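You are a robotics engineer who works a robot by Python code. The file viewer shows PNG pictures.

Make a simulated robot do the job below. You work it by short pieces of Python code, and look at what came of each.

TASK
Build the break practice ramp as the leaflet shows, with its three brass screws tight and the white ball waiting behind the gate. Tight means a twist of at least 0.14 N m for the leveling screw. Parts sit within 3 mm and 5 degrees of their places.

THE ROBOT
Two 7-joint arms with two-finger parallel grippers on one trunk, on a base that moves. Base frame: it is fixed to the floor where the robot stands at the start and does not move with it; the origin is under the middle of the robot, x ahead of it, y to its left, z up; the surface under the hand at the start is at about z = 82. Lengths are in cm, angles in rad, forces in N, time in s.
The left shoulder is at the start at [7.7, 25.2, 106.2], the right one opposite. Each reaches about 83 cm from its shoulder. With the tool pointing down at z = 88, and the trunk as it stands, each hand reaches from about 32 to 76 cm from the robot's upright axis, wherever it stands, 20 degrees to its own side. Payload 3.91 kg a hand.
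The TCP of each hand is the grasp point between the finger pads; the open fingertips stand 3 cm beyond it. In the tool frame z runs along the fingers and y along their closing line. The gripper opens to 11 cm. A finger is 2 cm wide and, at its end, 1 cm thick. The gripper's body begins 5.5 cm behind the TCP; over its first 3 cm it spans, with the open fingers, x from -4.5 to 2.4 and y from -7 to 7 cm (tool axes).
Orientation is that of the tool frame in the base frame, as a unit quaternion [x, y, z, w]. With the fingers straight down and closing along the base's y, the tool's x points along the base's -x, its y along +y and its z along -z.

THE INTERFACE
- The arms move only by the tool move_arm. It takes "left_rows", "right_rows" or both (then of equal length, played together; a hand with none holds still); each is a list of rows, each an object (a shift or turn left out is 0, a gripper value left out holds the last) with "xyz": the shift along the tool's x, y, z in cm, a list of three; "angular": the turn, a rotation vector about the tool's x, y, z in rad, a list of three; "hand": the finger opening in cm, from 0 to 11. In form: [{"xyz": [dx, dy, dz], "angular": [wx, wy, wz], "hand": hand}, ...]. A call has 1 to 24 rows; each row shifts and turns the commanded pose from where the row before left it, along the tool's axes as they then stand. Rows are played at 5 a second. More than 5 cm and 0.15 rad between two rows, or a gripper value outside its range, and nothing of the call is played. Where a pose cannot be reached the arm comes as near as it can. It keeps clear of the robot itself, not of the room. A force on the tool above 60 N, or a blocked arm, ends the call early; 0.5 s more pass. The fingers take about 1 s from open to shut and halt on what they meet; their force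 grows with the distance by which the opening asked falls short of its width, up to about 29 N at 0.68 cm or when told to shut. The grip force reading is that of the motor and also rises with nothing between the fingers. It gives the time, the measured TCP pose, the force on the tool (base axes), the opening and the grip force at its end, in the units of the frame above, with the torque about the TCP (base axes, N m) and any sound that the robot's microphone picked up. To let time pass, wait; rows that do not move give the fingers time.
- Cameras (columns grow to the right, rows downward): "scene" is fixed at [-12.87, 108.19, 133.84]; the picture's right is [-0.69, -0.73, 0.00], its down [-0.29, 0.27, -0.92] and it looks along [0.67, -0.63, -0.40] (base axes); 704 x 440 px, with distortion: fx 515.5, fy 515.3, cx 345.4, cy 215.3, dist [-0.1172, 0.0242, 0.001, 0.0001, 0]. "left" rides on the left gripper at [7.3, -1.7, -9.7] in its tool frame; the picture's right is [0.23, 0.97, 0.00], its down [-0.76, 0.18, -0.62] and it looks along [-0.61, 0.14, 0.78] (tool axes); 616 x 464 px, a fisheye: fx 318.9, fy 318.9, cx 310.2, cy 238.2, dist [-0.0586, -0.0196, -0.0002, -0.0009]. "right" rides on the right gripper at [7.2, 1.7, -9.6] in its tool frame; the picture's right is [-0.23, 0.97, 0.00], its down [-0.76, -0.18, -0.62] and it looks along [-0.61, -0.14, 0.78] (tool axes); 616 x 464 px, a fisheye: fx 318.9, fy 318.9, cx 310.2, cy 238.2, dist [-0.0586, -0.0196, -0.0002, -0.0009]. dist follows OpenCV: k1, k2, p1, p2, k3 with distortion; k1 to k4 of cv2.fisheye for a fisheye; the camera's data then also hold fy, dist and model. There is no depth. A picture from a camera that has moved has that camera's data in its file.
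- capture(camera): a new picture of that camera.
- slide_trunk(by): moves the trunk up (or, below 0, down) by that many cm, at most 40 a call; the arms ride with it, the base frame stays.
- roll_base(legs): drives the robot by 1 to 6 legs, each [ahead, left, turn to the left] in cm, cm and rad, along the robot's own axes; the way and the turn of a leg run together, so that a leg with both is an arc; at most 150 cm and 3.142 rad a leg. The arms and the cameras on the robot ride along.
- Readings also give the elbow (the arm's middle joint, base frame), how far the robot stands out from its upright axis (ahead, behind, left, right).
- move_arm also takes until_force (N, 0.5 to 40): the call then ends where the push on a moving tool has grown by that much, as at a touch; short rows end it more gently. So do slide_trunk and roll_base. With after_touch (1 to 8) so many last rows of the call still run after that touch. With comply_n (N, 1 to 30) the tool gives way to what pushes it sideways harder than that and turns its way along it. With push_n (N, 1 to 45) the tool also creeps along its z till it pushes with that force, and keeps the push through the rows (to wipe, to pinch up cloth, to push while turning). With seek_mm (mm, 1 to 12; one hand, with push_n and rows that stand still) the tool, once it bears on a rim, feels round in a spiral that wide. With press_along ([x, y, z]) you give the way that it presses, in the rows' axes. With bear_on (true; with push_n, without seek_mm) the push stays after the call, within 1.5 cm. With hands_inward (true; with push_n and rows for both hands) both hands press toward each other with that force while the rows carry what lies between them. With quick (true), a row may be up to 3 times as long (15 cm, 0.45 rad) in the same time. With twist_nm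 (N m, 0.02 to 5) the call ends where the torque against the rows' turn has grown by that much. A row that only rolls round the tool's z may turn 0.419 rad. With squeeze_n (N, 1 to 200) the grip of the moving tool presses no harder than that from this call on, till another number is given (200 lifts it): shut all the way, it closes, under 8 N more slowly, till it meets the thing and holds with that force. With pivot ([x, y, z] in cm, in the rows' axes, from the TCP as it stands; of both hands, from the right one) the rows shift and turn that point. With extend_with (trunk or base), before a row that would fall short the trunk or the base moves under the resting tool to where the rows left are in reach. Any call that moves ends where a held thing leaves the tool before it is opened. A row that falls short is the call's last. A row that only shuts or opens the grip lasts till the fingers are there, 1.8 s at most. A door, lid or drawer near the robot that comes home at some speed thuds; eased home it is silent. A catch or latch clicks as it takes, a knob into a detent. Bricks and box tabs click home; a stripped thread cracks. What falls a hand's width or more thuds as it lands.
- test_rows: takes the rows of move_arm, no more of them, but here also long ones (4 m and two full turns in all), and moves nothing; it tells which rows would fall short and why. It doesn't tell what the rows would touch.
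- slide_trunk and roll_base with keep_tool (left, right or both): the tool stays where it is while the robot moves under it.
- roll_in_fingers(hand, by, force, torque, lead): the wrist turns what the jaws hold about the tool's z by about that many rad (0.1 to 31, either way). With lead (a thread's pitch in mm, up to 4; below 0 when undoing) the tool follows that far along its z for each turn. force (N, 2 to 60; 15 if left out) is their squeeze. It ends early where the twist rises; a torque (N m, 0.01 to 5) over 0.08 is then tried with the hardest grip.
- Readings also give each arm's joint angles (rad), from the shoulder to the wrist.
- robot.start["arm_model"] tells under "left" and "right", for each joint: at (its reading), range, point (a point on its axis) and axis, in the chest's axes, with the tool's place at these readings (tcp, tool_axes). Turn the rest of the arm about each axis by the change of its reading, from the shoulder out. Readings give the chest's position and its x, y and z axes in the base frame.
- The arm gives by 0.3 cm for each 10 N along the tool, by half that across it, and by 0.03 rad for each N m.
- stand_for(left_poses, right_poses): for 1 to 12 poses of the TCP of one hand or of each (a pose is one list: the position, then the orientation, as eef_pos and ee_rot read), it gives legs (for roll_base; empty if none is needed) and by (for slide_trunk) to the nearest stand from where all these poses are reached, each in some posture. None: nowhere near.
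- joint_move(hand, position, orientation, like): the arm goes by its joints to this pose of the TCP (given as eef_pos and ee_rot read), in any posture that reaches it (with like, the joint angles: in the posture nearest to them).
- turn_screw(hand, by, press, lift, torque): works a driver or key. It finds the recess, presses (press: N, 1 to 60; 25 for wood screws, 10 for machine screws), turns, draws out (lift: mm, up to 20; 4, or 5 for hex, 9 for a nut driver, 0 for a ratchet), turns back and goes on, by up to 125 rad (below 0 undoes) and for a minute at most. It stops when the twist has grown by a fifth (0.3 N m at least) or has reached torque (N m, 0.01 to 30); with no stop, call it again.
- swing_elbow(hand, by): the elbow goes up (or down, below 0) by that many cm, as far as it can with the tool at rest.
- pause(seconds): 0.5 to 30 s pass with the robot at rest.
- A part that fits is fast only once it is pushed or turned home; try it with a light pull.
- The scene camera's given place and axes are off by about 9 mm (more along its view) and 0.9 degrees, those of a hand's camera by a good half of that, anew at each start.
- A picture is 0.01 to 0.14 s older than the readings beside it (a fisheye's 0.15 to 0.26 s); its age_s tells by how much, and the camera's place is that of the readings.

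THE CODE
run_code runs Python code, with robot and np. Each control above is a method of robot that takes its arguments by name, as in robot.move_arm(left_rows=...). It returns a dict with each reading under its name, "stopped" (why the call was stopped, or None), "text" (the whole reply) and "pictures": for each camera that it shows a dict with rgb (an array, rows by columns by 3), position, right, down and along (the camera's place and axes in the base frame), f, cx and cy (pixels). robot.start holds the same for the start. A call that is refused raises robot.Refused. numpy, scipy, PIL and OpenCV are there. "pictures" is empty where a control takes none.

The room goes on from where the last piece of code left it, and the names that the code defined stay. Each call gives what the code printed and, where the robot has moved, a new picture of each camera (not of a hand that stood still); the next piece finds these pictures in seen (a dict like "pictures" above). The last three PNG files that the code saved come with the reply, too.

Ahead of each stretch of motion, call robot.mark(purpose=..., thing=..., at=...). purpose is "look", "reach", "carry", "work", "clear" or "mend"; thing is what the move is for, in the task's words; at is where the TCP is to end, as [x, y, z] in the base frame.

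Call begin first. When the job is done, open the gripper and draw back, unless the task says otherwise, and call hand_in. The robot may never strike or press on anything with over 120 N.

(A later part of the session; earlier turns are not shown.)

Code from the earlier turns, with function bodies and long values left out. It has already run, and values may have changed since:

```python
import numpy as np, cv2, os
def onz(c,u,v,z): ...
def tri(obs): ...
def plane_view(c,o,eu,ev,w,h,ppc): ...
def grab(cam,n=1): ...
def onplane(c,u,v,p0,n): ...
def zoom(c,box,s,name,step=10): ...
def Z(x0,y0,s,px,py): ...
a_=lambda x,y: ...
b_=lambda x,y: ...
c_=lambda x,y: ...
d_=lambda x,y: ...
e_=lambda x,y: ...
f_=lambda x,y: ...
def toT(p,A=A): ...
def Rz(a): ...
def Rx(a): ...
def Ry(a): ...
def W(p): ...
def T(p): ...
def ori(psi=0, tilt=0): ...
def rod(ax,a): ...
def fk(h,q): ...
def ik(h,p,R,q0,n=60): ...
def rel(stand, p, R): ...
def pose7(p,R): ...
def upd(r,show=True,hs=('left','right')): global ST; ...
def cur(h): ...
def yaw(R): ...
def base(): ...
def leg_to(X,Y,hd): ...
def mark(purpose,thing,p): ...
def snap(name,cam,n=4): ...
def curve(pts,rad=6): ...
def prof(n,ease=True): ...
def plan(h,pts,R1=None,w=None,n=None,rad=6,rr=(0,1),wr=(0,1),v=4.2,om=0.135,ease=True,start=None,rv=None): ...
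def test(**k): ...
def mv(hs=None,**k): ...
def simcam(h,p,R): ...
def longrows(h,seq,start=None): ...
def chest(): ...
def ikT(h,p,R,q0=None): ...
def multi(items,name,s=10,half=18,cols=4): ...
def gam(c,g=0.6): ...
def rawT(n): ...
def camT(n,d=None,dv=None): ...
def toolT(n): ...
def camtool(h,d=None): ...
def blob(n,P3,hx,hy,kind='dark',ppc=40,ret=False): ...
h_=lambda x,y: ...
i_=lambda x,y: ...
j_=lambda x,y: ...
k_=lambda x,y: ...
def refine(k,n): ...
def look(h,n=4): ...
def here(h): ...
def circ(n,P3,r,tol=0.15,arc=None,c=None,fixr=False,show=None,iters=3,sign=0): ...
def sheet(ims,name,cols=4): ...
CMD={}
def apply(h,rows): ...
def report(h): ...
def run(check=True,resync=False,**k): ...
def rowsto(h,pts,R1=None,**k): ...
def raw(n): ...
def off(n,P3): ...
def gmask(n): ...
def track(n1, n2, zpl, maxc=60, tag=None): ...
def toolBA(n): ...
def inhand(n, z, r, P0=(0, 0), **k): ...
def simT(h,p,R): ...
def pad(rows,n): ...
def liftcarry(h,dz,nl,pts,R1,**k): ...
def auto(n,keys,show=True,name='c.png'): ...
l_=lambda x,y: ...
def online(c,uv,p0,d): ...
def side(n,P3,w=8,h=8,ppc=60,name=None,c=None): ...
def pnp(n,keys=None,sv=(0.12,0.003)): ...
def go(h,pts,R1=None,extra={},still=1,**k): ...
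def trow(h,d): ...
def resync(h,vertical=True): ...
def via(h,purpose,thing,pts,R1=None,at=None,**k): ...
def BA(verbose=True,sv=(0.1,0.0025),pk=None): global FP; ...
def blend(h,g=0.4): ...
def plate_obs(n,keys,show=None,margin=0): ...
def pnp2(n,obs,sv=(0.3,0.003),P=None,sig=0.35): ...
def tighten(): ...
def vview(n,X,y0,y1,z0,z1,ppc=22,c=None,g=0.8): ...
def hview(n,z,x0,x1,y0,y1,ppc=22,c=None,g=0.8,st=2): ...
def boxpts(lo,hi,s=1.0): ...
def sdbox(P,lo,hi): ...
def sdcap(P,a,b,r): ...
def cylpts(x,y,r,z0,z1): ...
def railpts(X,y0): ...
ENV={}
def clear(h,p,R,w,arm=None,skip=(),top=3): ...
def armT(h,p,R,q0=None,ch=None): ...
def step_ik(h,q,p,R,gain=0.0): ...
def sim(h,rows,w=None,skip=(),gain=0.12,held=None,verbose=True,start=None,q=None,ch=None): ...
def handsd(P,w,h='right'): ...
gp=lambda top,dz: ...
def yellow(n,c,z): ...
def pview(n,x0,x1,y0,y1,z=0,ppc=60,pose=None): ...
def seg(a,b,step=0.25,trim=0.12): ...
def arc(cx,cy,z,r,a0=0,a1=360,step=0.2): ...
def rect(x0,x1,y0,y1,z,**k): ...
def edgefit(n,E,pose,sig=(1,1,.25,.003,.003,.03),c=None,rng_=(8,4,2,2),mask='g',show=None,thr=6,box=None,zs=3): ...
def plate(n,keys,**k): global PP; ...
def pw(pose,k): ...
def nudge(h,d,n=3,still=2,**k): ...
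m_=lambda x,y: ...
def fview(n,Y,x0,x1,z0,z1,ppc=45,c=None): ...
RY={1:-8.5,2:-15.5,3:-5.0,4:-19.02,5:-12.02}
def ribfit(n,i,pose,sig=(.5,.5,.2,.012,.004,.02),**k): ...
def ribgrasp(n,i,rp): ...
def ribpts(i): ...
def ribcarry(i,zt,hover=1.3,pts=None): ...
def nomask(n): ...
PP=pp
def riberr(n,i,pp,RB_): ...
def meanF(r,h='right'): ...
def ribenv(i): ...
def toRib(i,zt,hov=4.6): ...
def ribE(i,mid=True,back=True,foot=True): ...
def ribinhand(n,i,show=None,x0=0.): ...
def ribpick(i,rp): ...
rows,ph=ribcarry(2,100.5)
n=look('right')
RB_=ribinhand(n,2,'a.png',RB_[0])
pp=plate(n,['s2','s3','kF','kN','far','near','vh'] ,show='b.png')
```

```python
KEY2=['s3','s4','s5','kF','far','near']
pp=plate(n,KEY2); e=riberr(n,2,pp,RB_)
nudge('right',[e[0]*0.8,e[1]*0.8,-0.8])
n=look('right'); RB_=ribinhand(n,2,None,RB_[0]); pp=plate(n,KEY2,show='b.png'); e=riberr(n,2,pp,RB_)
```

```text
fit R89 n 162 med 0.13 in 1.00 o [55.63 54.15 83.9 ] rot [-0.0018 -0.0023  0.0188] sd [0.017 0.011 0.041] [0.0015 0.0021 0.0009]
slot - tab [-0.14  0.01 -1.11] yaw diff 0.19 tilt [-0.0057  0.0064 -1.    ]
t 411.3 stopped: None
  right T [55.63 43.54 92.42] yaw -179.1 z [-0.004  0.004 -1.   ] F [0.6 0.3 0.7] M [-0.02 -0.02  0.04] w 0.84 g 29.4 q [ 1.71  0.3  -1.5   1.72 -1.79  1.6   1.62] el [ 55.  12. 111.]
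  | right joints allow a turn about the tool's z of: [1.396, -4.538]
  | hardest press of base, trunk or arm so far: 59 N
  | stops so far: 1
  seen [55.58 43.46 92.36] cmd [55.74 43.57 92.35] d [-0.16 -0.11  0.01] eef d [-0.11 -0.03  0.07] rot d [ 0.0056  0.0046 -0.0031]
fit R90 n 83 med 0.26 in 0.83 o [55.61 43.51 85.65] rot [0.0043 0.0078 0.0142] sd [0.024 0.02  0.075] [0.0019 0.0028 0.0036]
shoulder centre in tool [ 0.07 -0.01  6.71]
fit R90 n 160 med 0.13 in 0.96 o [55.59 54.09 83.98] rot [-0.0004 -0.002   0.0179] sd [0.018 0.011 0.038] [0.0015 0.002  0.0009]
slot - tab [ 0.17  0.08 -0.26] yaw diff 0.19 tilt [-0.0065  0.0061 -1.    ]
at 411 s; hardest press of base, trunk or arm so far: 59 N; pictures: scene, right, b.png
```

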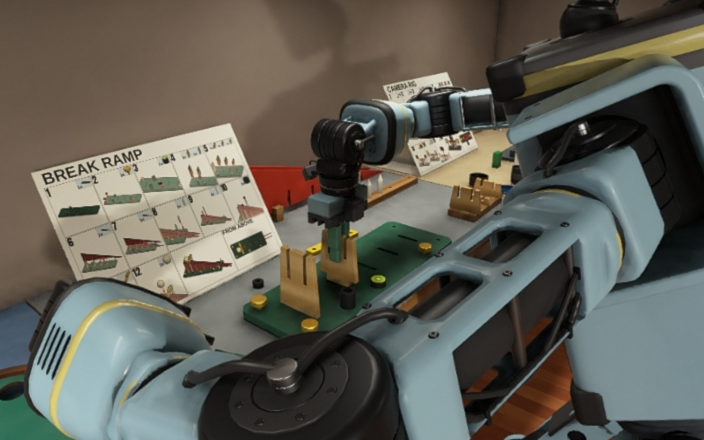

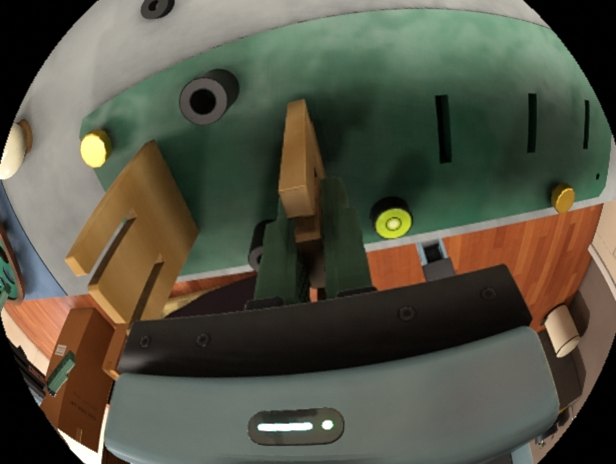

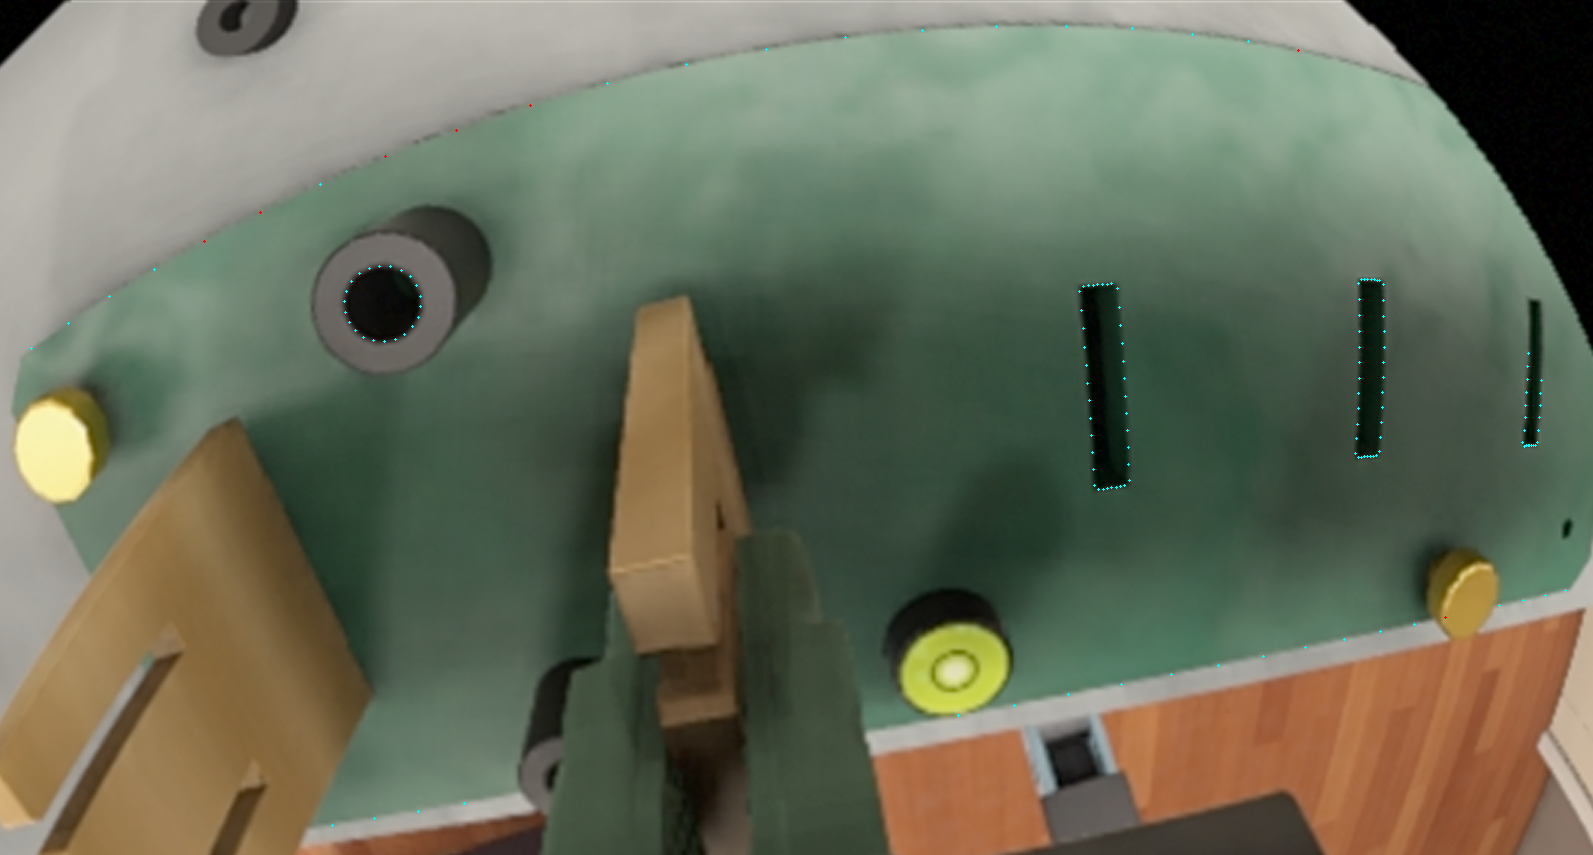

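```python
rows=[trow('right',[0.11,0.055,0]),trow('right',[0.04,0.02,0]),trow('right',[0,0,-0.08])]+[trow('right',[0,0,-0.16])]*13
r=run(right_rows=rows,until_force=8,check=False)
n=look('right'); RB_=ribinhand(n,2,None,RB_[0]); pp=plate(n,KEY2); e=riberr(n,2,pp,RB_)
```

```text
t 413.7 stopped: stopped in row 9 (right hand): the force on the tool changed by as much as was asked; the commanded pose now lies on the row's line, as far along as the tool got
  right T [55.92 43.88 91.9 ] yaw -179.2 z [ 0.002  0.006 -1.   ] F [-0.6  0.1  0.6] M [0.   0.   0.03] w 0.84 g 29.1 q [ 1.7   0.3  -1.5   1.71 -1.81  1.59  1.61] el [ 55.  13. 111.]
  | right joints allow a turn about the tool's z of: [1.571, -4.538]
  | hardest press of base, trunk or arm so far: 59 N
  | stops so far: 1
  | stopped in row 9 (right hand): the force on the tool changed by as much as was asked; the commanded pose now lies on the row's line, as far along as the tool got
  seen [55.81 43.73 91.83] cmd [55.89 43.64 90.19] d [-0.08  0.09  1.63] eef d [0.03 0.23 1.71] rot d [ 0.007  -0.0008 -0.0018]
fit R91 n 83 med 0.26 in 0.87 o [55.87 43.79 85.12] rot [0.0056 0.0032 0.0154] sd [0.024 0.02  0.075] [0.0019 0.0028 0.0036]
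shoulder centre in tool [ 0.06 -0.01  6.71]
fit R91 n 157 med 0.13 in 0.97 o [55.6  54.17 83.92] rot [-0.0004 -0.0019  0.0194] sd [0.018 0.011 0.038] [0.0015 0.002  0.0009]
slot - tab [-0.07 -0.13  0.2 ] yaw diff 0.20 tilt [-0.001   0.0073 -1.    ]
at 414 s; hardest press of base, trunk or arm so far: 59 N; pictures: scene, right
```

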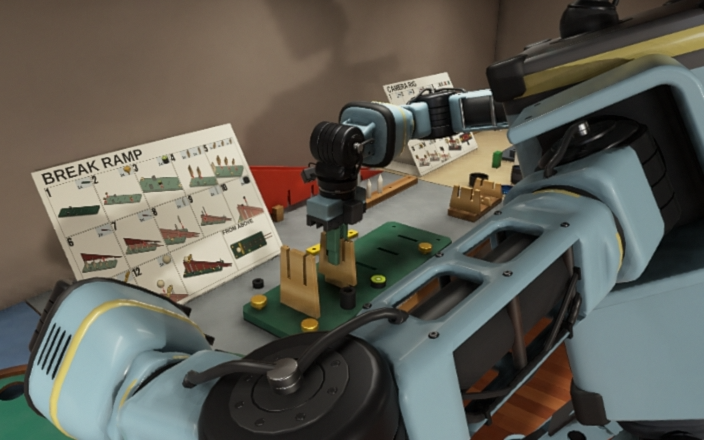

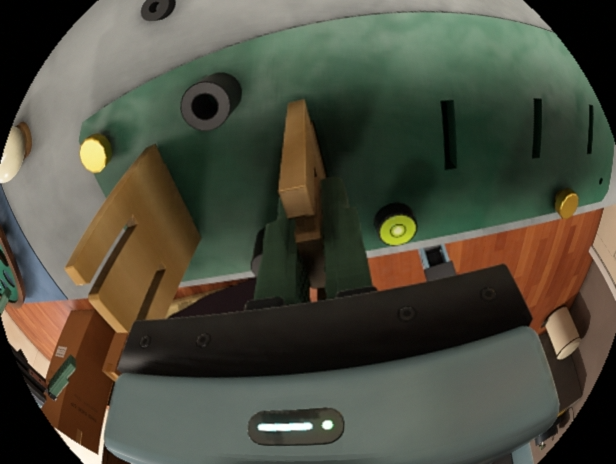

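```python
nudge('right',[-0.05,-0.11,0.0],n=2)
n=look('right'); RB_=ribinhand(n,2,None,RB_[0]); pp=plate(n,KEY2); e=riberr(n,2,pp,RB_)
```

```text
t 414.6 stopped: None
  right T [55.75 43.74 91.86] yaw -179.1 z [-0.006  0.    -1.   ] F [0.5 0.4 0.4] M [ 0.02 -0.02 -0.01] w 0.84 g 29.6 q [ 1.7   0.3  -1.5   1.71 -1.8   1.6   1.61] el [ 55.  13. 111.]
  | right joints allow a turn about the tool's z of: [1.571, -4.538]
  | hardest press of base, trunk or arm so far: 59 N
  | stops so far: 1
  seen [55.82 43.56 91.86] cmd [55.81 43.69 91.86] d [ 0.01 -0.13 -0.  ] eef d [-0.07  0.05 -0.  ] rot d [ 0.001   0.0064 -0.0023]
fit R92 n 76 med 0.25 in 0.87 o [55.87 43.57 85.27] rot [0.001  0.007  0.0155] sd [0.025 0.02  0.082] [0.0019 0.0029 0.0036]
shoulder centre in tool [ 0.09 -0.    6.58]
fit R92 n 158 med 0.13 in 0.97 o [55.73 54.07 83.95] rot [-0.0008 -0.002   0.0186] sd [0.018 0.011 0.038] [0.0015 0.002  0.0009]
slot - tab [0.07 0.   0.08] yaw diff 0.18 tilt [-0.0083  0.0019 -1.    ]
at 415 s; hardest press of base, trunk or arm so far: 59 N; pictures: scene
```

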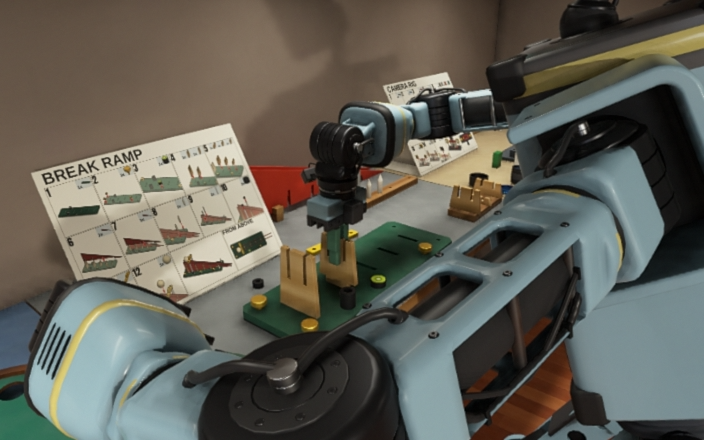

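```python
rows=[trow('right',[0.03,0.0,-0.06])]+[trow('right',[0,0,-0.16])]*12
r=run(right_rows=rows,until_force=8,check=False)
n=look('right'); RB_=ribinhand(n,2,None,RB_[0]); pp=plate(n,KEY2); e=riberr(n,2,pp,RB_)
```

```text
t 417.8 stopped: stopped in row 13 (right hand): the force on the tool changed by as much as was asked; the commanded pose now lies on the row's line, as far along as the tool got
  right T [55.86 43.57 90.58] yaw -179.1 z [-0.01   0.003 -1.   ] F [-3.4  1.2  1.3] M [0.07 0.11 0.  ] w 0.84 g 29.6 q [ 1.68  0.3  -1.52  1.69 -1.82  1.58  1.6 ] el [ 54.  13. 110.]
  | right joints allow a turn about the tool's z of: [1.571, -4.538]
  | hardest press of base, trunk or arm so far: 59 N
  | stops so far: 1
  | stopped in row 13 (right hand): the force on the tool changed by as much as was asked; the commanded pose now lies on the row's line, as far along as the tool got
  seen [55.7  43.56 90.55] cmd [55.84 43.69 89.88] d [-0.15 -0.13  0.66] eef d [ 0.02 -0.12  0.7 ] rot d [ 0.0038  0.0083 -0.0011]
fit R93 n 76 med 0.26 in 0.87 o [55.72 43.6  83.94] rot [0.0044 0.0098 0.0174] sd [0.026 0.02  0.082] [0.0019 0.0029 0.0036]
shoulder centre in tool [ 0.07 -0.01  6.6 ]
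fit R93 n 151 med 0.13 in 0.98 o [55.49 54.12 83.96] rot [ 0.0007 -0.0026  0.0195] sd [0.016 0.011 0.035] [0.0015 0.0019 0.0009]
slot - tab [-0.01  0.02  1.4 ] yaw diff 0.16 tilt [-0.0109  0.0033 -0.9999]
at 418 s; hardest press of base, trunk or arm so far: 59 N; pictures: scene, right
```

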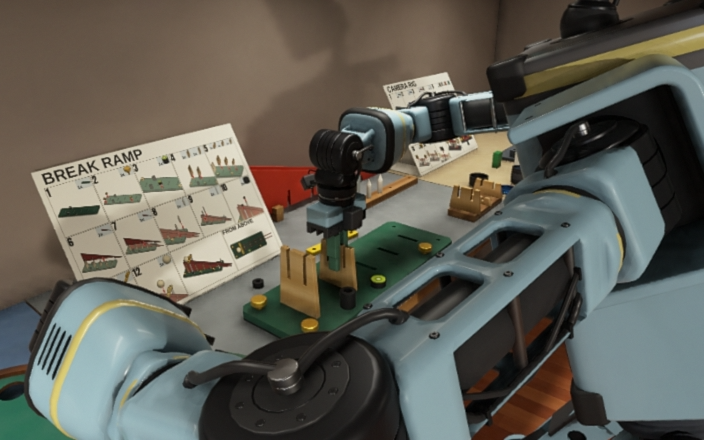

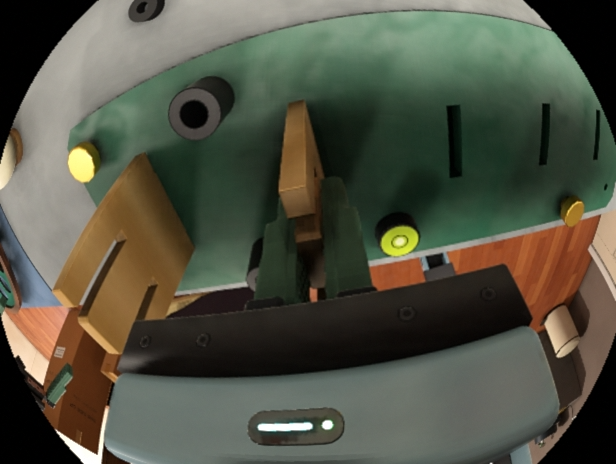

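```python
PP=(np.array([55.6,54.12,83.95]),pp[1]); mark('clear','rib 2',CMD['right'][0]+[0,0,6])
run(right_rows=[{'hand':2.4}],check=False); ribenv(2)
toRib(3,97.5)
nR=look('right'); rp=ribfit(nR,3,(np.array([54.28,RY[3],83.55]),np.eye(3)),rng_=(6,3,2,2),show='a.png')
```

```text
t 418.3 stopped: None
  right T [55.98 43.67 90.48] yaw -179.1 z [-0.003  0.008 -1.   ] F [ 0.8 -0.5 -0.1] M [-0.   -0.02 -0.02] w 2.44 g 0.0 q [ 1.68  0.3  -1.52  1.7  -1.83  1.57  1.6 ] el [ 55.  13. 110.]
  | right joints allow a turn about the tool's z of: [1.571, -4.538]
  | hardest press of base, trunk or arm so far: 59 N
  | stops so far: 1
  seen [55.86 43.61 90.51] cmd [55.78 43.57 90.56] d [ 0.08  0.04 -0.05] eef d [ 0.2   0.1  -0.08] rot d [ 0.0086  0.0024 -0.0025]
15 rows; clear [(0.7, 'R2', 0), (1.7, 'rib3', 14), (3.6, 'R1', 0), (4.3, 'socks', 0), (5.4, 'vialp', 0), (7.1, 'rib5', 14)] q [ 1.61  1.71 -1.44  2.11 -1.64  1.37  0.63] elbow end [ 28. -20. 119.] min z 111.0
t 422.1 stopped: None
  right T [54.43 -5.09 94.35] yaw 180.0 z [-0.002 -0.002 -1.   ] F [-0.3 -0.8  0.9] M [ 0.01  0.01 -0.01] w 2.44 g 0.0 q [ 1.54  1.71 -1.37  2.1  -1.63  1.37  0.63] el [ 28. -20. 120.]
  | right joints allow a turn about the tool's z of: [2.269, -3.491]
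  | hardest press of base, trunk or arm so far: 59 N
  | stops so far: 1
  seen [54.49 -5.24 94.27] cmd [54.28 -5.   94.3 ] d [ 0.21 -0.24 -0.03] eef d [ 0.15 -0.09  0.05] rot d [-0.0026  0.0021 -0.0001]
fit R94 n 112 med 0.27 in 0.78 o [54.28 -5.01 83.59] rot [-0.0083  0.0031  0.0091] sd [0.024 0.031 0.053] [0.0049 0.0029 0.0032]
at 422 s; hardest press of base, trunk or arm so far: 59 N; pictures: scene, right, a.png
```

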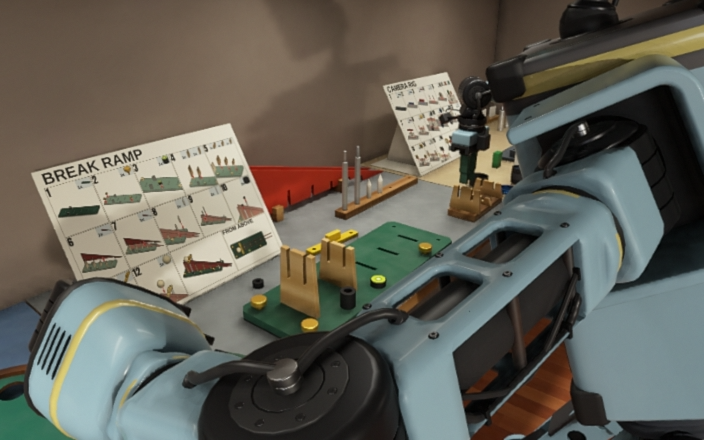

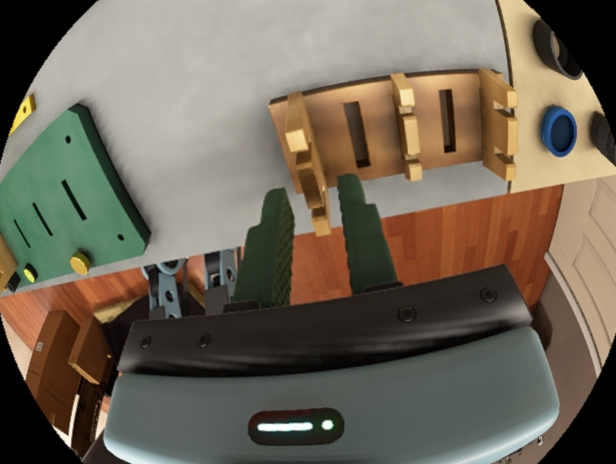

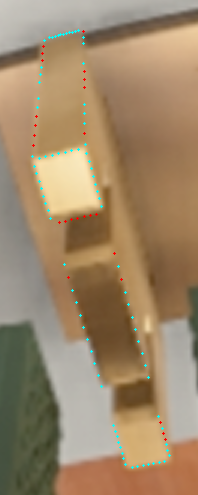

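```python
RB_=ribpick(3,rp)
if RB_ is not None:
    ENV.pop('rib3',None); blend('right',0.4); rows,ph=ribcarry(3,94.5); print(ph)
```

```text
target [54.26 -4.89 88.28] yaw 0.26
t 423.4 stopped: None
  right T [53.95 -4.71 88.11] yaw -179.6 z [-0.002 -0.002 -1.   ] F [ 0.7 -0.8 -0.8] M [-0.03  0.02  0.02] w 2.25 g 0.0 q [ 1.43  1.66 -1.45  2.07 -1.73  1.21  0.66] el [ 30. -20. 119.]
  | right joints allow a turn about the tool's z of: [2.269, -3.665]
  | hardest press of base, trunk or arm so far: 59 N
  | stops so far: 1
  seen [53.97 -4.83 88.19] cmd [54.26 -4.89 88.28] d [-0.29  0.06 -0.09] eef d [-0.32  0.18 -0.17] rot d [-0.001   0.004   0.0018]
fit R95 n 69 med 0.26 in 0.71 o [54.02 -5.   83.59] rot [-0.0063  0.0029  0.0092] sd [0.026 0.044 0.075] [0.0043 0.0026 0.0087]
rib in tool [ 0.06  0.14 -0.05]
t 424.2 stopped: None
  right T [53.99 -4.77 88.38] yaw -179.6 z [-0.002 -0.006 -1.   ] F [-0.4 -2.8  0.2] M [-0.11  0.02  0.05] w 0.84 g 29.1 q [ 1.43  1.66 -1.45  2.07 -1.73  1.21  0.66] el [ 30. -20. 119.]
  | right joints allow a turn about the tool's z of: [2.269, -3.665]
  | hardest press of base, trunk or arm so far: 59 N
  | stops so far: 1
  seen [53.95 -4.95 88.22] cmd [54.26 -4.89 88.28] d [-0.31 -0.07 -0.05] eef d [-0.28  0.11  0.1 ] rot d [-0.0043  0.0012  0.0046]
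R96
fit R96 n 69 med 0.26 in 0.80 o [54.03 -4.98 83.66] rot [-0.0065  0.0012  0.0079] sd [0.026 0.02  0.079] [0.0022 0.0031 0.0036]
shoulder centre in tool [0.09 0.01 4.57]
15 rows; clear [(2.9, 'held-screws', 10), (3.2, 'held-vialp', 14), (4.6, 'R2', 14), (5.2, 'rib5', 0), (5.4, 'vialp', 14), (6.2, 'held-rib5', 0)] q [ 1.59  0.56 -1.4   1.94 -1.86  1.65  1.55] elbow end [ 53.   4. 109.] min z 109.0
[55.98072993 34.62372203 91.28621224]
at 424 s; hardest press of base, trunk or arm so far: 59 N; pictures: scene, right, a.png
```

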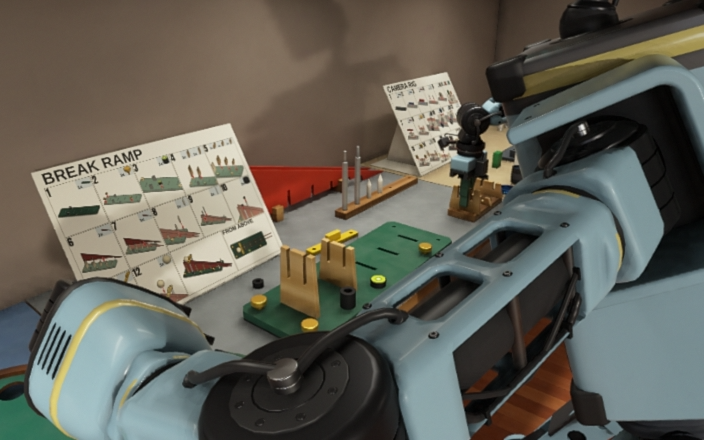

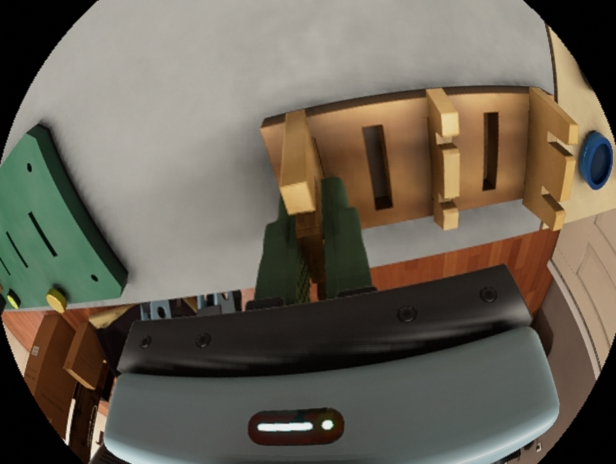

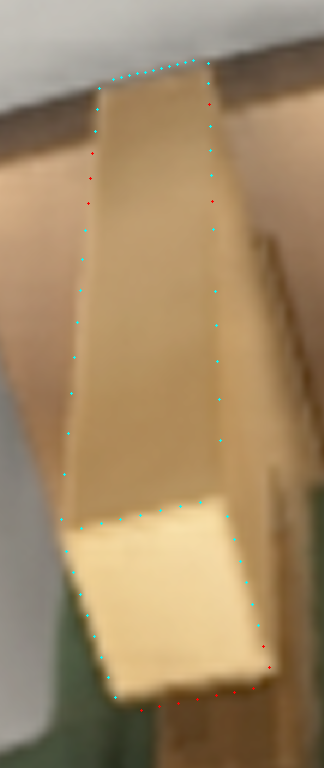

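```python
mark('carry','rib 3',ph-[0,0,2.7]); r=run(right_rows=rows)
n=look('right'); print(n)
RB_=ribinhand(n,3,None,RB_[0])
KEY3=['s4','s5','kF','pF','far','near']
pp=plate(n,KEY3 ,show='b.png'); e=riberr(n,3,pp,RB_)
```

```text
t 427.9 stopped: None
  right T [56.39 34.98 91.39] yaw -179.1 z [ 0.004 -0.    -1.   ] F [-0.7 -0.2 -0.6] M [ 0.02 -0.02  0.04] w 0.84 g 29.2 q [ 1.67  0.55 -1.48  1.92 -1.82  1.59  1.56] el [ 53.   4. 111.]
  | right joints allow a turn about the tool's z of: [1.571, -4.538]
  | hardest press of base, trunk or arm so far: 59 N
  | stops so far: 1
  seen [56.23 34.9  91.38] cmd [55.98 34.62 91.29] d [0.25 0.27 0.1 ] eef d [0.41 0.36 0.1 ] rot d [ 0.002  -0.0041 -0.0038]
R97
fit R97 n 70 med 0.24 in 0.86 o [56.27 34.92 86.7 ] rot [ 0.0005 -0.0024  0.0151] sd [0.024 0.02  0.071] [0.0022 0.0031 0.0036]
shoulder centre in tool [ 0.03 -0.01  4.68]
fit R97 n 147 med 0.13 in 0.98 o [55.54 54.05 83.9 ] rot [-0.0003 -0.002   0.0185] sd [0.018 0.014 0.033] [0.0014 0.0019 0.0008]
slot - tab [-0.38 -0.36 -1.39] yaw diff 0.16 tilt [ 0.0022  0.0023 -1.    ]
at 428 s; hardest press of base, trunk or arm so far: 59 N; pictures: scene, right, b.png
```

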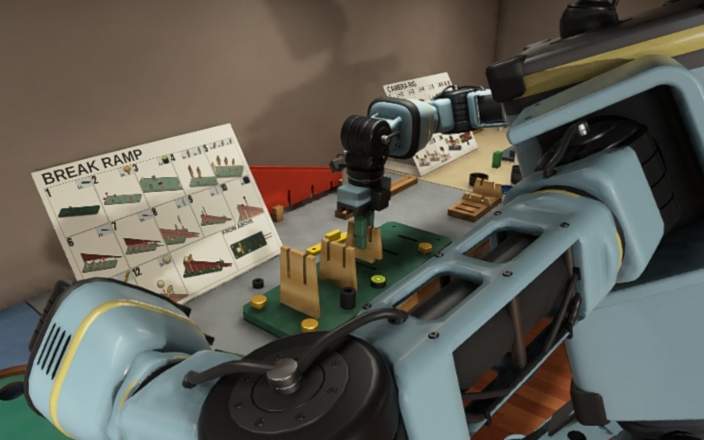

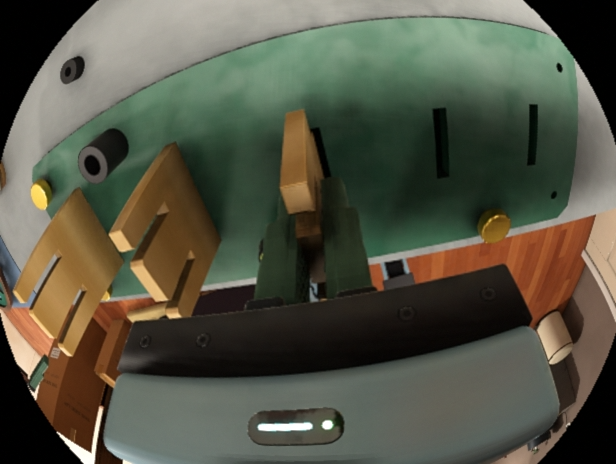

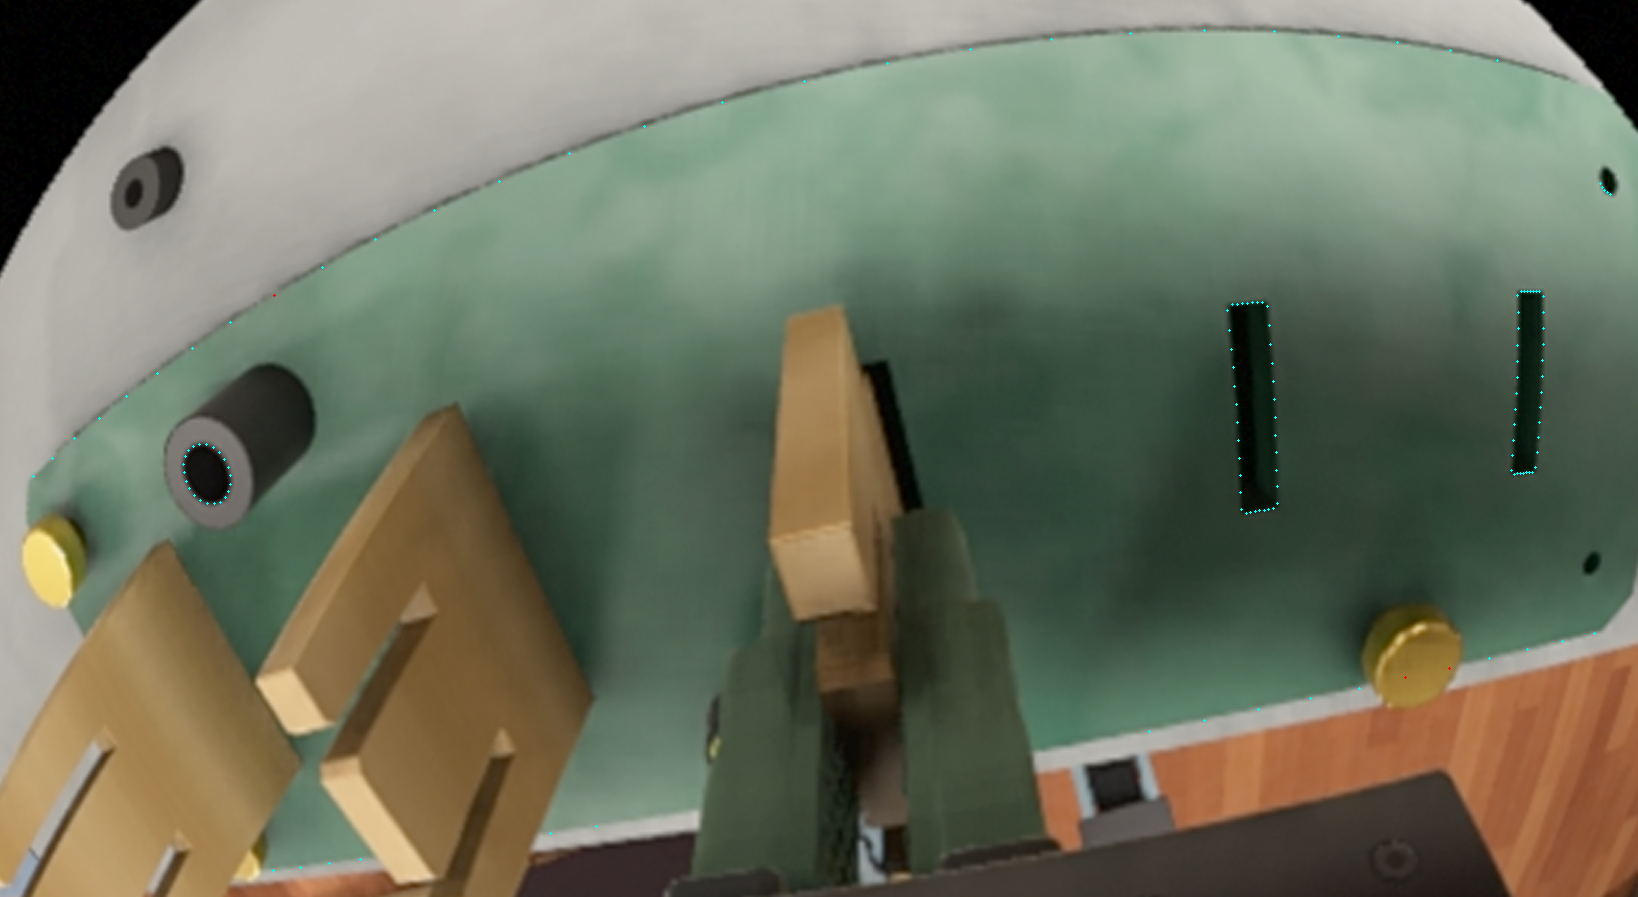

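```python
def ribsee(i,keys,show=None):
    global n,RB_,pp,e
    n=look('right'); RB_=ribinhand(n,i,None,RB_[0]); pp=plate(n,keys,show=show); e=riberr(n,i,pp,RB_); return e
nudge('right',[e[0]*0.75,e[1]*0.75,-1.1]); ribsee(3,KEY3)
```

```text
t 429.2 stopped: None
  right T [56.05 34.67 90.32] yaw -179.1 z [ 0.004 -0.    -1.   ] F [-0.5 -0.1 -0.3] M [-0.01 -0.03  0.  ] w 0.84 g 29.6 q [ 1.65  0.56 -1.5   1.93 -1.84  1.58  1.57] el [ 53.   4. 110.]
  | right joints allow a turn about the tool's z of: [1.571, -4.538]
  | hardest press of base, trunk or arm so far: 59 N
  | stops so far: 1
  seen [55.87 34.67 90.29] cmd [55.7  34.35 90.19] d [0.18 0.32 0.1 ] eef d [0.35 0.32 0.13] rot d [ 0.0001 -0.0046 -0.0035]
fit R98 n 71 med 0.15 in 0.89 o [55.92 34.68 85.6 ] rot [-0.0014 -0.0029  0.0153] sd [0.023 0.019 0.067] [0.0022 0.0031 0.0036]
shoulder centre in tool [ 0.02 -0.01  4.68]
fit R98 n 140 med 0.13 in 0.95 o [55.6  54.16 83.93] rot [-0.0005 -0.0025  0.0182] sd [0.019 0.014 0.032] [0.0014 0.0019 0.0008]
slot - tab [ 0.03 -0.02 -0.27] yaw diff 0.13 tilt [ 2.e-03  6.e-04 -1.e+00]
at 429 s; hardest press of base, trunk or arm so far: 59 N; pictures: scene, right
```

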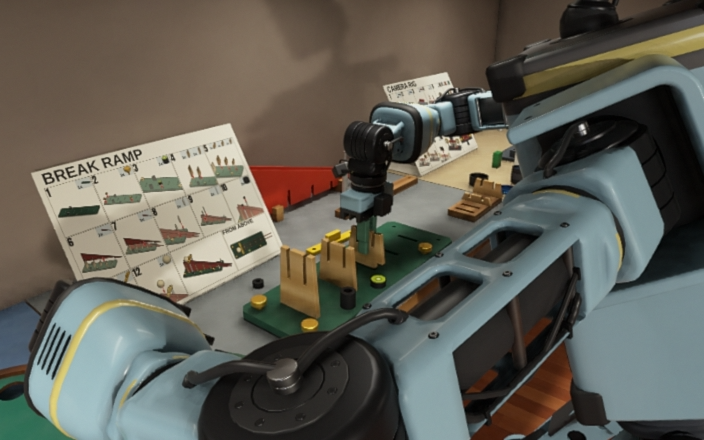

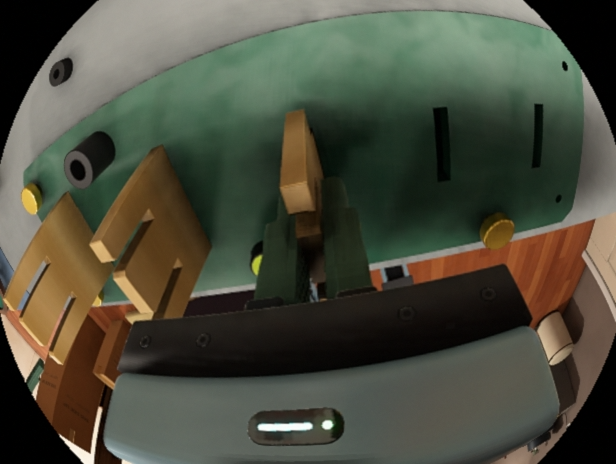

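```python
rows=[trow('right',[0.02,-0.01,-0.12])]+[trow('right',[0,0,-0.16])]*14
r=run(right_rows=rows,until_force=8,check=False); ribsee(3,KEY3)
```

```text
t 431.1 stopped: stopped in row 7 (right hand): the force on the tool changed by as much as was asked; the commanded pose now lies on the row's line, as far along as the tool got
  right T [55.88 34.42 89.87] yaw -179.1 z [ 0.002 -0.    -1.   ] F [ 0.1 -0.5  0.9] M [-0.02 -0.03 -0.02] w 0.84 g 29.2 q [ 1.64  0.57 -1.5   1.93 -1.85  1.57  1.56] el [ 53.   4. 110.]
  | right joints allow a turn about the tool's z of: [1.571, -4.538]
  | hardest press of base, trunk or arm so far: 59 N
  | stops so far: 1
  | stopped in row 7 (right hand): the force on the tool changed by as much as was asked; the commanded pose now lies on the row's line, as far along as the tool got
  seen [55.98 34.38 89.94] cmd [55.72 34.34 87.83] d [0.26 0.04 2.11] eef d [0.17 0.08 2.04] rot d [-0.0006 -0.0017 -0.0022]
fit R99 n 71 med 0.25 in 0.87 o [56.   34.39 85.24] rot [-0.0022  0.0008  0.0169] sd [0.025 0.019 0.07 ] [0.0022 0.0031 0.0036]
shoulder centre in tool [ 0.01 -0.01  4.69]
fit R99 n 141 med 0.13 in 0.94 o [55.7  54.12 84.04] rot [-0.0009 -0.0036  0.0195] sd [0.02  0.014 0.031] [0.0014 0.0019 0.0009]
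slot - tab [0.08 0.24 0.21] yaw diff 0.12 tilt [-1.9e-03  3.0e-04 -1.0e+00]
at 431 s; hardest press of base, trunk or arm so far: 59 N; pictures: scene, right
```

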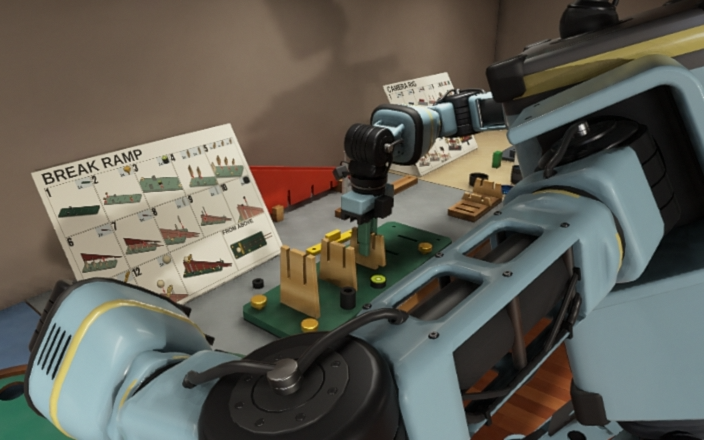

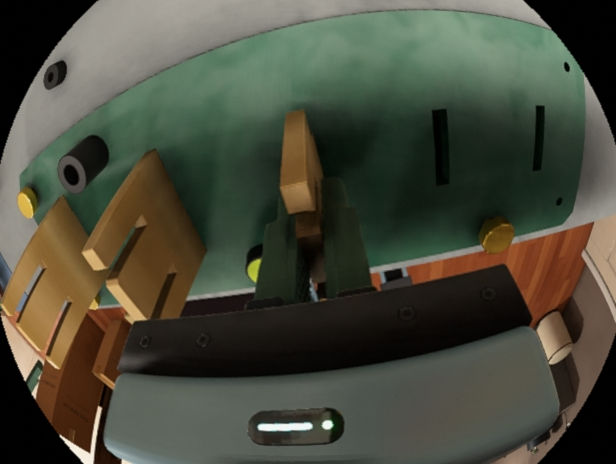

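```python
nudge('right',[0.05,0.2,0.0],n=2,still=1); ribsee(3,KEY3)
```

```text
t 431.8 stopped: None
  right T [56.06 34.67 89.87] yaw -179.1 z [ 0.004 -0.002 -1.   ] F [ 0.6 -0.7  0. ] M [ 0.02  0.05 -0.03] w 0.84 g 28.7 q [ 1.64  0.56 -1.5   1.92 -1.85  1.57  1.56] el [ 53.   4. 110.]
  | right joints allow a turn about the tool's z of: [1.571, -4.538]
  | hardest press of base, trunk or arm so far: 59 N
  | stops so far: 1
  seen [55.95 34.6  89.92] cmd [55.98 34.6  89.9 ] d [-0.03  0.    0.02] eef d [ 0.08  0.08 -0.03] rot d [-0.0025 -0.0007 -0.0032]
fit R100 n 71 med 0.25 in 0.89 o [55.96 34.61 85.22] rot [-0.0041  0.0014  0.0157] sd [0.024 0.019 0.068] [0.0022 0.0031 0.0036]
shoulder centre in tool [ 0.01 -0.01  4.7 ]
fit R100 n 140 med 0.13 in 0.94 o [55.69 54.19 84.  ] rot [-0.0017 -0.0024  0.0188] sd [0.019 0.013 0.031] [0.0014 0.002  0.0008]
slot - tab [0.09 0.09 0.22] yaw diff 0.14 tilt [-1.7e-03 -7.0e-04 -1.0e+00]
at 432 s; hardest press of base, trunk or arm so far: 59 N; pictures: scene
```

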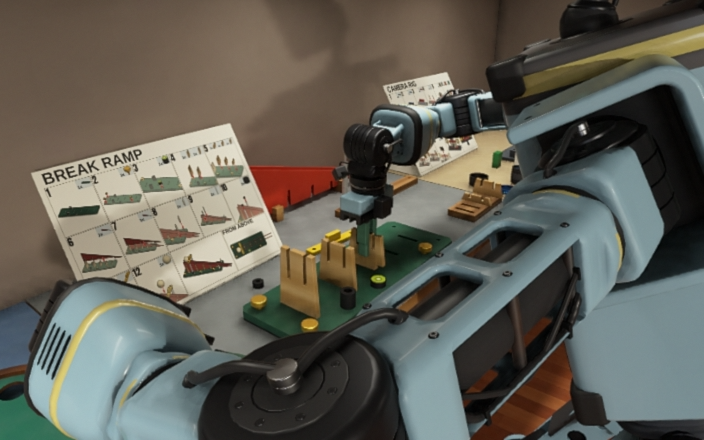

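```python
rows=[trow('right',[0.06,0.07,-0.03])]+[trow('right',[0,0,-0.15])]*13
r=run(right_rows=rows,until_force=8,check=False); ribsee(3,KEY3)
```

```text
t 434.9 stopped: stopped in row 13 (right hand): the force on the tool changed by as much as was asked; the commanded pose now lies on the row's line, as far along as the tool got
  right T [55.92 34.77 88.6 ] yaw -179.1 z [ 0.002 -0.    -1.   ] F [ 0.2 -0.   0.2] M [ 0.01  0.05 -0.01] w 0.84 g 28.7 q [ 1.62  0.56 -1.51  1.91 -1.87  1.55  1.55] el [ 53.   4. 109.]
  | right joints allow a turn about the tool's z of: [1.571, -4.538]
  | hardest press of base, trunk or arm so far: 59 N
  | stops so far: 1
  | stopped in row 13 (right hand): the force on the tool changed by as much as was asked; the commanded pose now lies on the row's line, as far along as the tool got
  seen [55.94 34.59 88.6 ] cmd [56.04 34.67 87.92] d [-0.1  -0.07  0.68] eef d [-0.12  0.1   0.68] rot d [-0.0002 -0.001  -0.0029]
fit R101 n 71 med 0.25 in 0.87 o [55.95 34.61 83.89] rot [-0.0018  0.0017  0.0161] sd [0.024 0.019 0.071] [0.0022 0.0031 0.0036]
shoulder centre in tool [ 0.01 -0.02  4.71]
fit R101 n 126 med 0.12 in 0.98 o [55.6  54.06 84.09] rot [ 0.0001 -0.0015  0.0188] sd [0.018 0.014 0.034] [0.0014 0.0024 0.0008]
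slot - tab [ 0.02 -0.04  1.59] yaw diff 0.13 tilt [-5.e-04 -3.e-04 -1.e+00]
at 435 s; hardest press of base, trunk or arm so far: 59 N; pictures: scene, right
```

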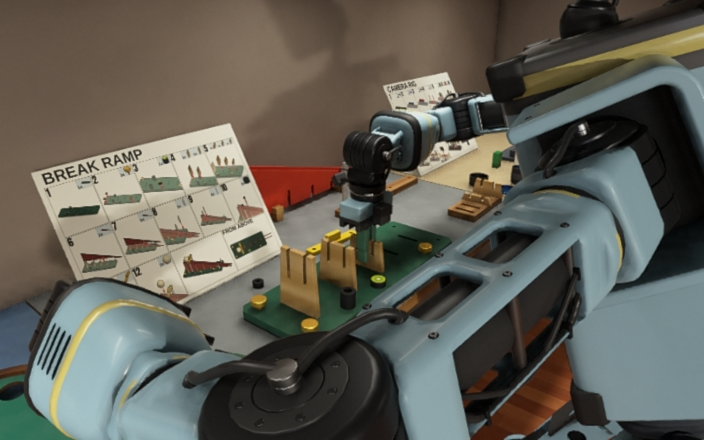

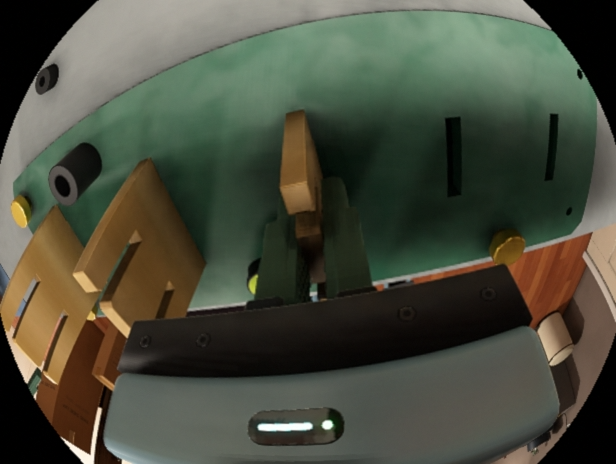

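```python
mark('clear','rib 3',CMD['right'][0]+[0,0,6])
run(right_rows=[{'hand':2.4}],check=False); ribenv(3)
toRib(4,95.5)
nR=look('right'); rp=ribfit(nR,4,(np.array([54.28,RY[4],83.55]),np.eye(3)),rng_=(6,3,2,2),show='a.png')
```

```text
t 435.5 stopped: None
  right T [55.92 34.76 88.6 ] yaw -179.1 z [ 0.002 -0.    -1.   ] F [-0.1  0.7  0. ] M [-0.01 -0.01 -0.01] w 2.44 g 0.1 q [ 1.62  0.56 -1.51  1.91 -1.87  1.55  1.55] el [ 53.   4. 109.]
  | right joints allow a turn about the tool's z of: [1.571, -4.538]
  | hardest press of base, trunk or arm so far: 59 N
  | stops so far: 1
  seen [55.94 34.59 88.6 ] cmd [55.93 34.68 88.6 ] d [ 0.01 -0.09  0.  ] eef d [-0.01  0.08 -0.  ] rot d [-0.0002 -0.001  -0.0031]
16 rows; clear [(0.7, 'R3', 0), (1.7, 'rib4', 15), (3.2, 'R2', 0), (4.4, 'vialp', 0), (5.6, 'rib5', 15), (7.6, 'screws', 4)] q [ 1.58  1.82 -1.51  1.75 -1.54  1.26  0.16] elbow end [ 25. -21. 121.] min z 110.0
t 439.4 stopped: None
  right T [ 54.49 -18.9   92.11] yaw -179.4 z [ 0.002  0.002 -1.   ] F [0.1 0.5 0.4] M [-0.01 -0.01  0.  ] w 2.44 g 0.0 q [ 1.57  1.81 -1.51  1.75 -1.54  1.25  0.16] el [ 25. -21. 120.]
  | right joints allow a turn about the tool's z of: [2.793, -3.142]
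  | hardest press of base, trunk or arm so far: 59 N
  | stops so far: 1
  seen [ 54.46 -19.04  92.05] cmd [ 54.28 -19.02  92.15] d [ 0.18 -0.02 -0.1 ] eef d [ 0.21  0.12 -0.04] rot d [ 0.0029 -0.0028  0.0101]
fit R102 n 102 med 0.24 in 0.78 o [ 54.28 -19.03  83.67] rot [-0.0046  0.0022  0.0164] sd [0.024 0.028 0.05 ] [0.0067 0.0032 0.0033]
at 439 s; hardest press of base, trunk or arm so far: 59 N; pictures: scene, right, a.png
```

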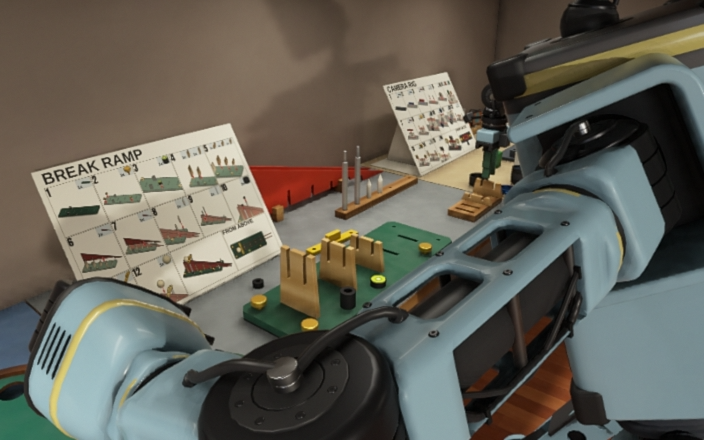

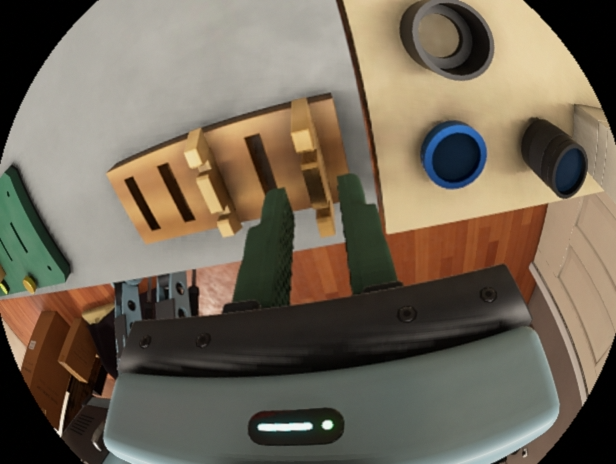

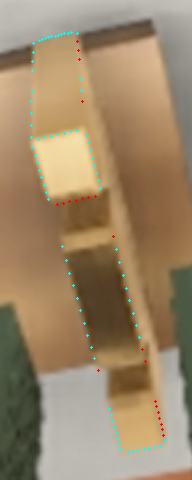

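```python
RB_=ribpick(4,rp)
if RB_ is not None:
    ENV.pop('rib4',None); blend('right',0.4); rows,ph=ribcarry(4,93.5,hover=1.0); print(ph)
```

```text
target [ 54.3  -18.95  87.3 ] yaw 0.12
t 440.5 stopped: None
  right T [ 54.42 -19.    87.41] yaw 180.0 z [ 0.     0.002 -1.   ] F [-0.2 -0.2 -0.1] M [-0.   -0.01  0.  ] w 2.26 g 0.0 q [ 1.5   1.75 -1.59  1.7  -1.55  1.11  0.17] el [ 27. -21. 120.]
  | right joints allow a turn about the tool's z of: [2.793, -3.142]
  | hardest press of base, trunk or arm so far: 59 N
  | stops so far: 1
  seen [ 54.35 -19.15  87.3 ] cmd [ 54.3  -18.95  87.3 ] d [ 0.04 -0.2  -0.  ] eef d [ 0.12 -0.06  0.11] rot d [ 0.0036 -0.0014 -0.0027]
fit R103 n 60 med 0.25 in 0.68 o [ 54.3  -19.11  83.7 ] rot [-0.0121  0.0014  0.0127] sd [0.028 0.042 0.075] [0.0056 0.0029 0.0087]
rib in tool [-0.04 -0.08 -0.  ]
t 441.3 stopped: None
  right T [ 54.45 -18.96  87.42] yaw -179.9 z [ 0.     0.002 -1.   ] F [ 0.3 -1.2 -0.8] M [ 0.01 -0.    0.03] w 0.86 g 29.3 q [ 1.5   1.75 -1.59  1.7  -1.55  1.11  0.17] el [ 27. -21. 120.]
  | right joints allow a turn about the tool's z of: [2.793, -3.142]
  | hardest press of base, trunk or arm so far: 59 N
  | stops so far: 1
  seen [ 54.37 -19.11  87.31] cmd [ 54.3  -18.95  87.3 ] d [ 0.06 -0.16  0.01] eef d [ 0.14 -0.01  0.12] rot d [ 0.0039 -0.0018 -0.0023]
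R104
fit R104 n 59 med 0.27 in 0.80 o [ 54.31 -19.11  83.79] rot [ 0.0024 -0.0035 -0.002 ] sd [0.03  0.02  0.089] [0.0027 0.0035 0.0037]
shoulder centre in tool [-0.06  0.01  3.53]
17 rows; clear [(2.9, 'held-screws', 14), (3.0, 'held-rib5', 5), (4.9, 'rib5', 5), (5.0, 'screws', 16), (5.4, 'R3', 16), (7.0, 'held-R3', 16)] q [ 1.59  0.8  -1.45  2.05 -1.86  1.56  1.45] elbow end [ 50.  -4. 110.] min z 110.0
[56.13692682 26.62524902 89.93055573]
at 441 s; hardest press of base, trunk or arm so far: 59 N; pictures: scene, right, a.png
```

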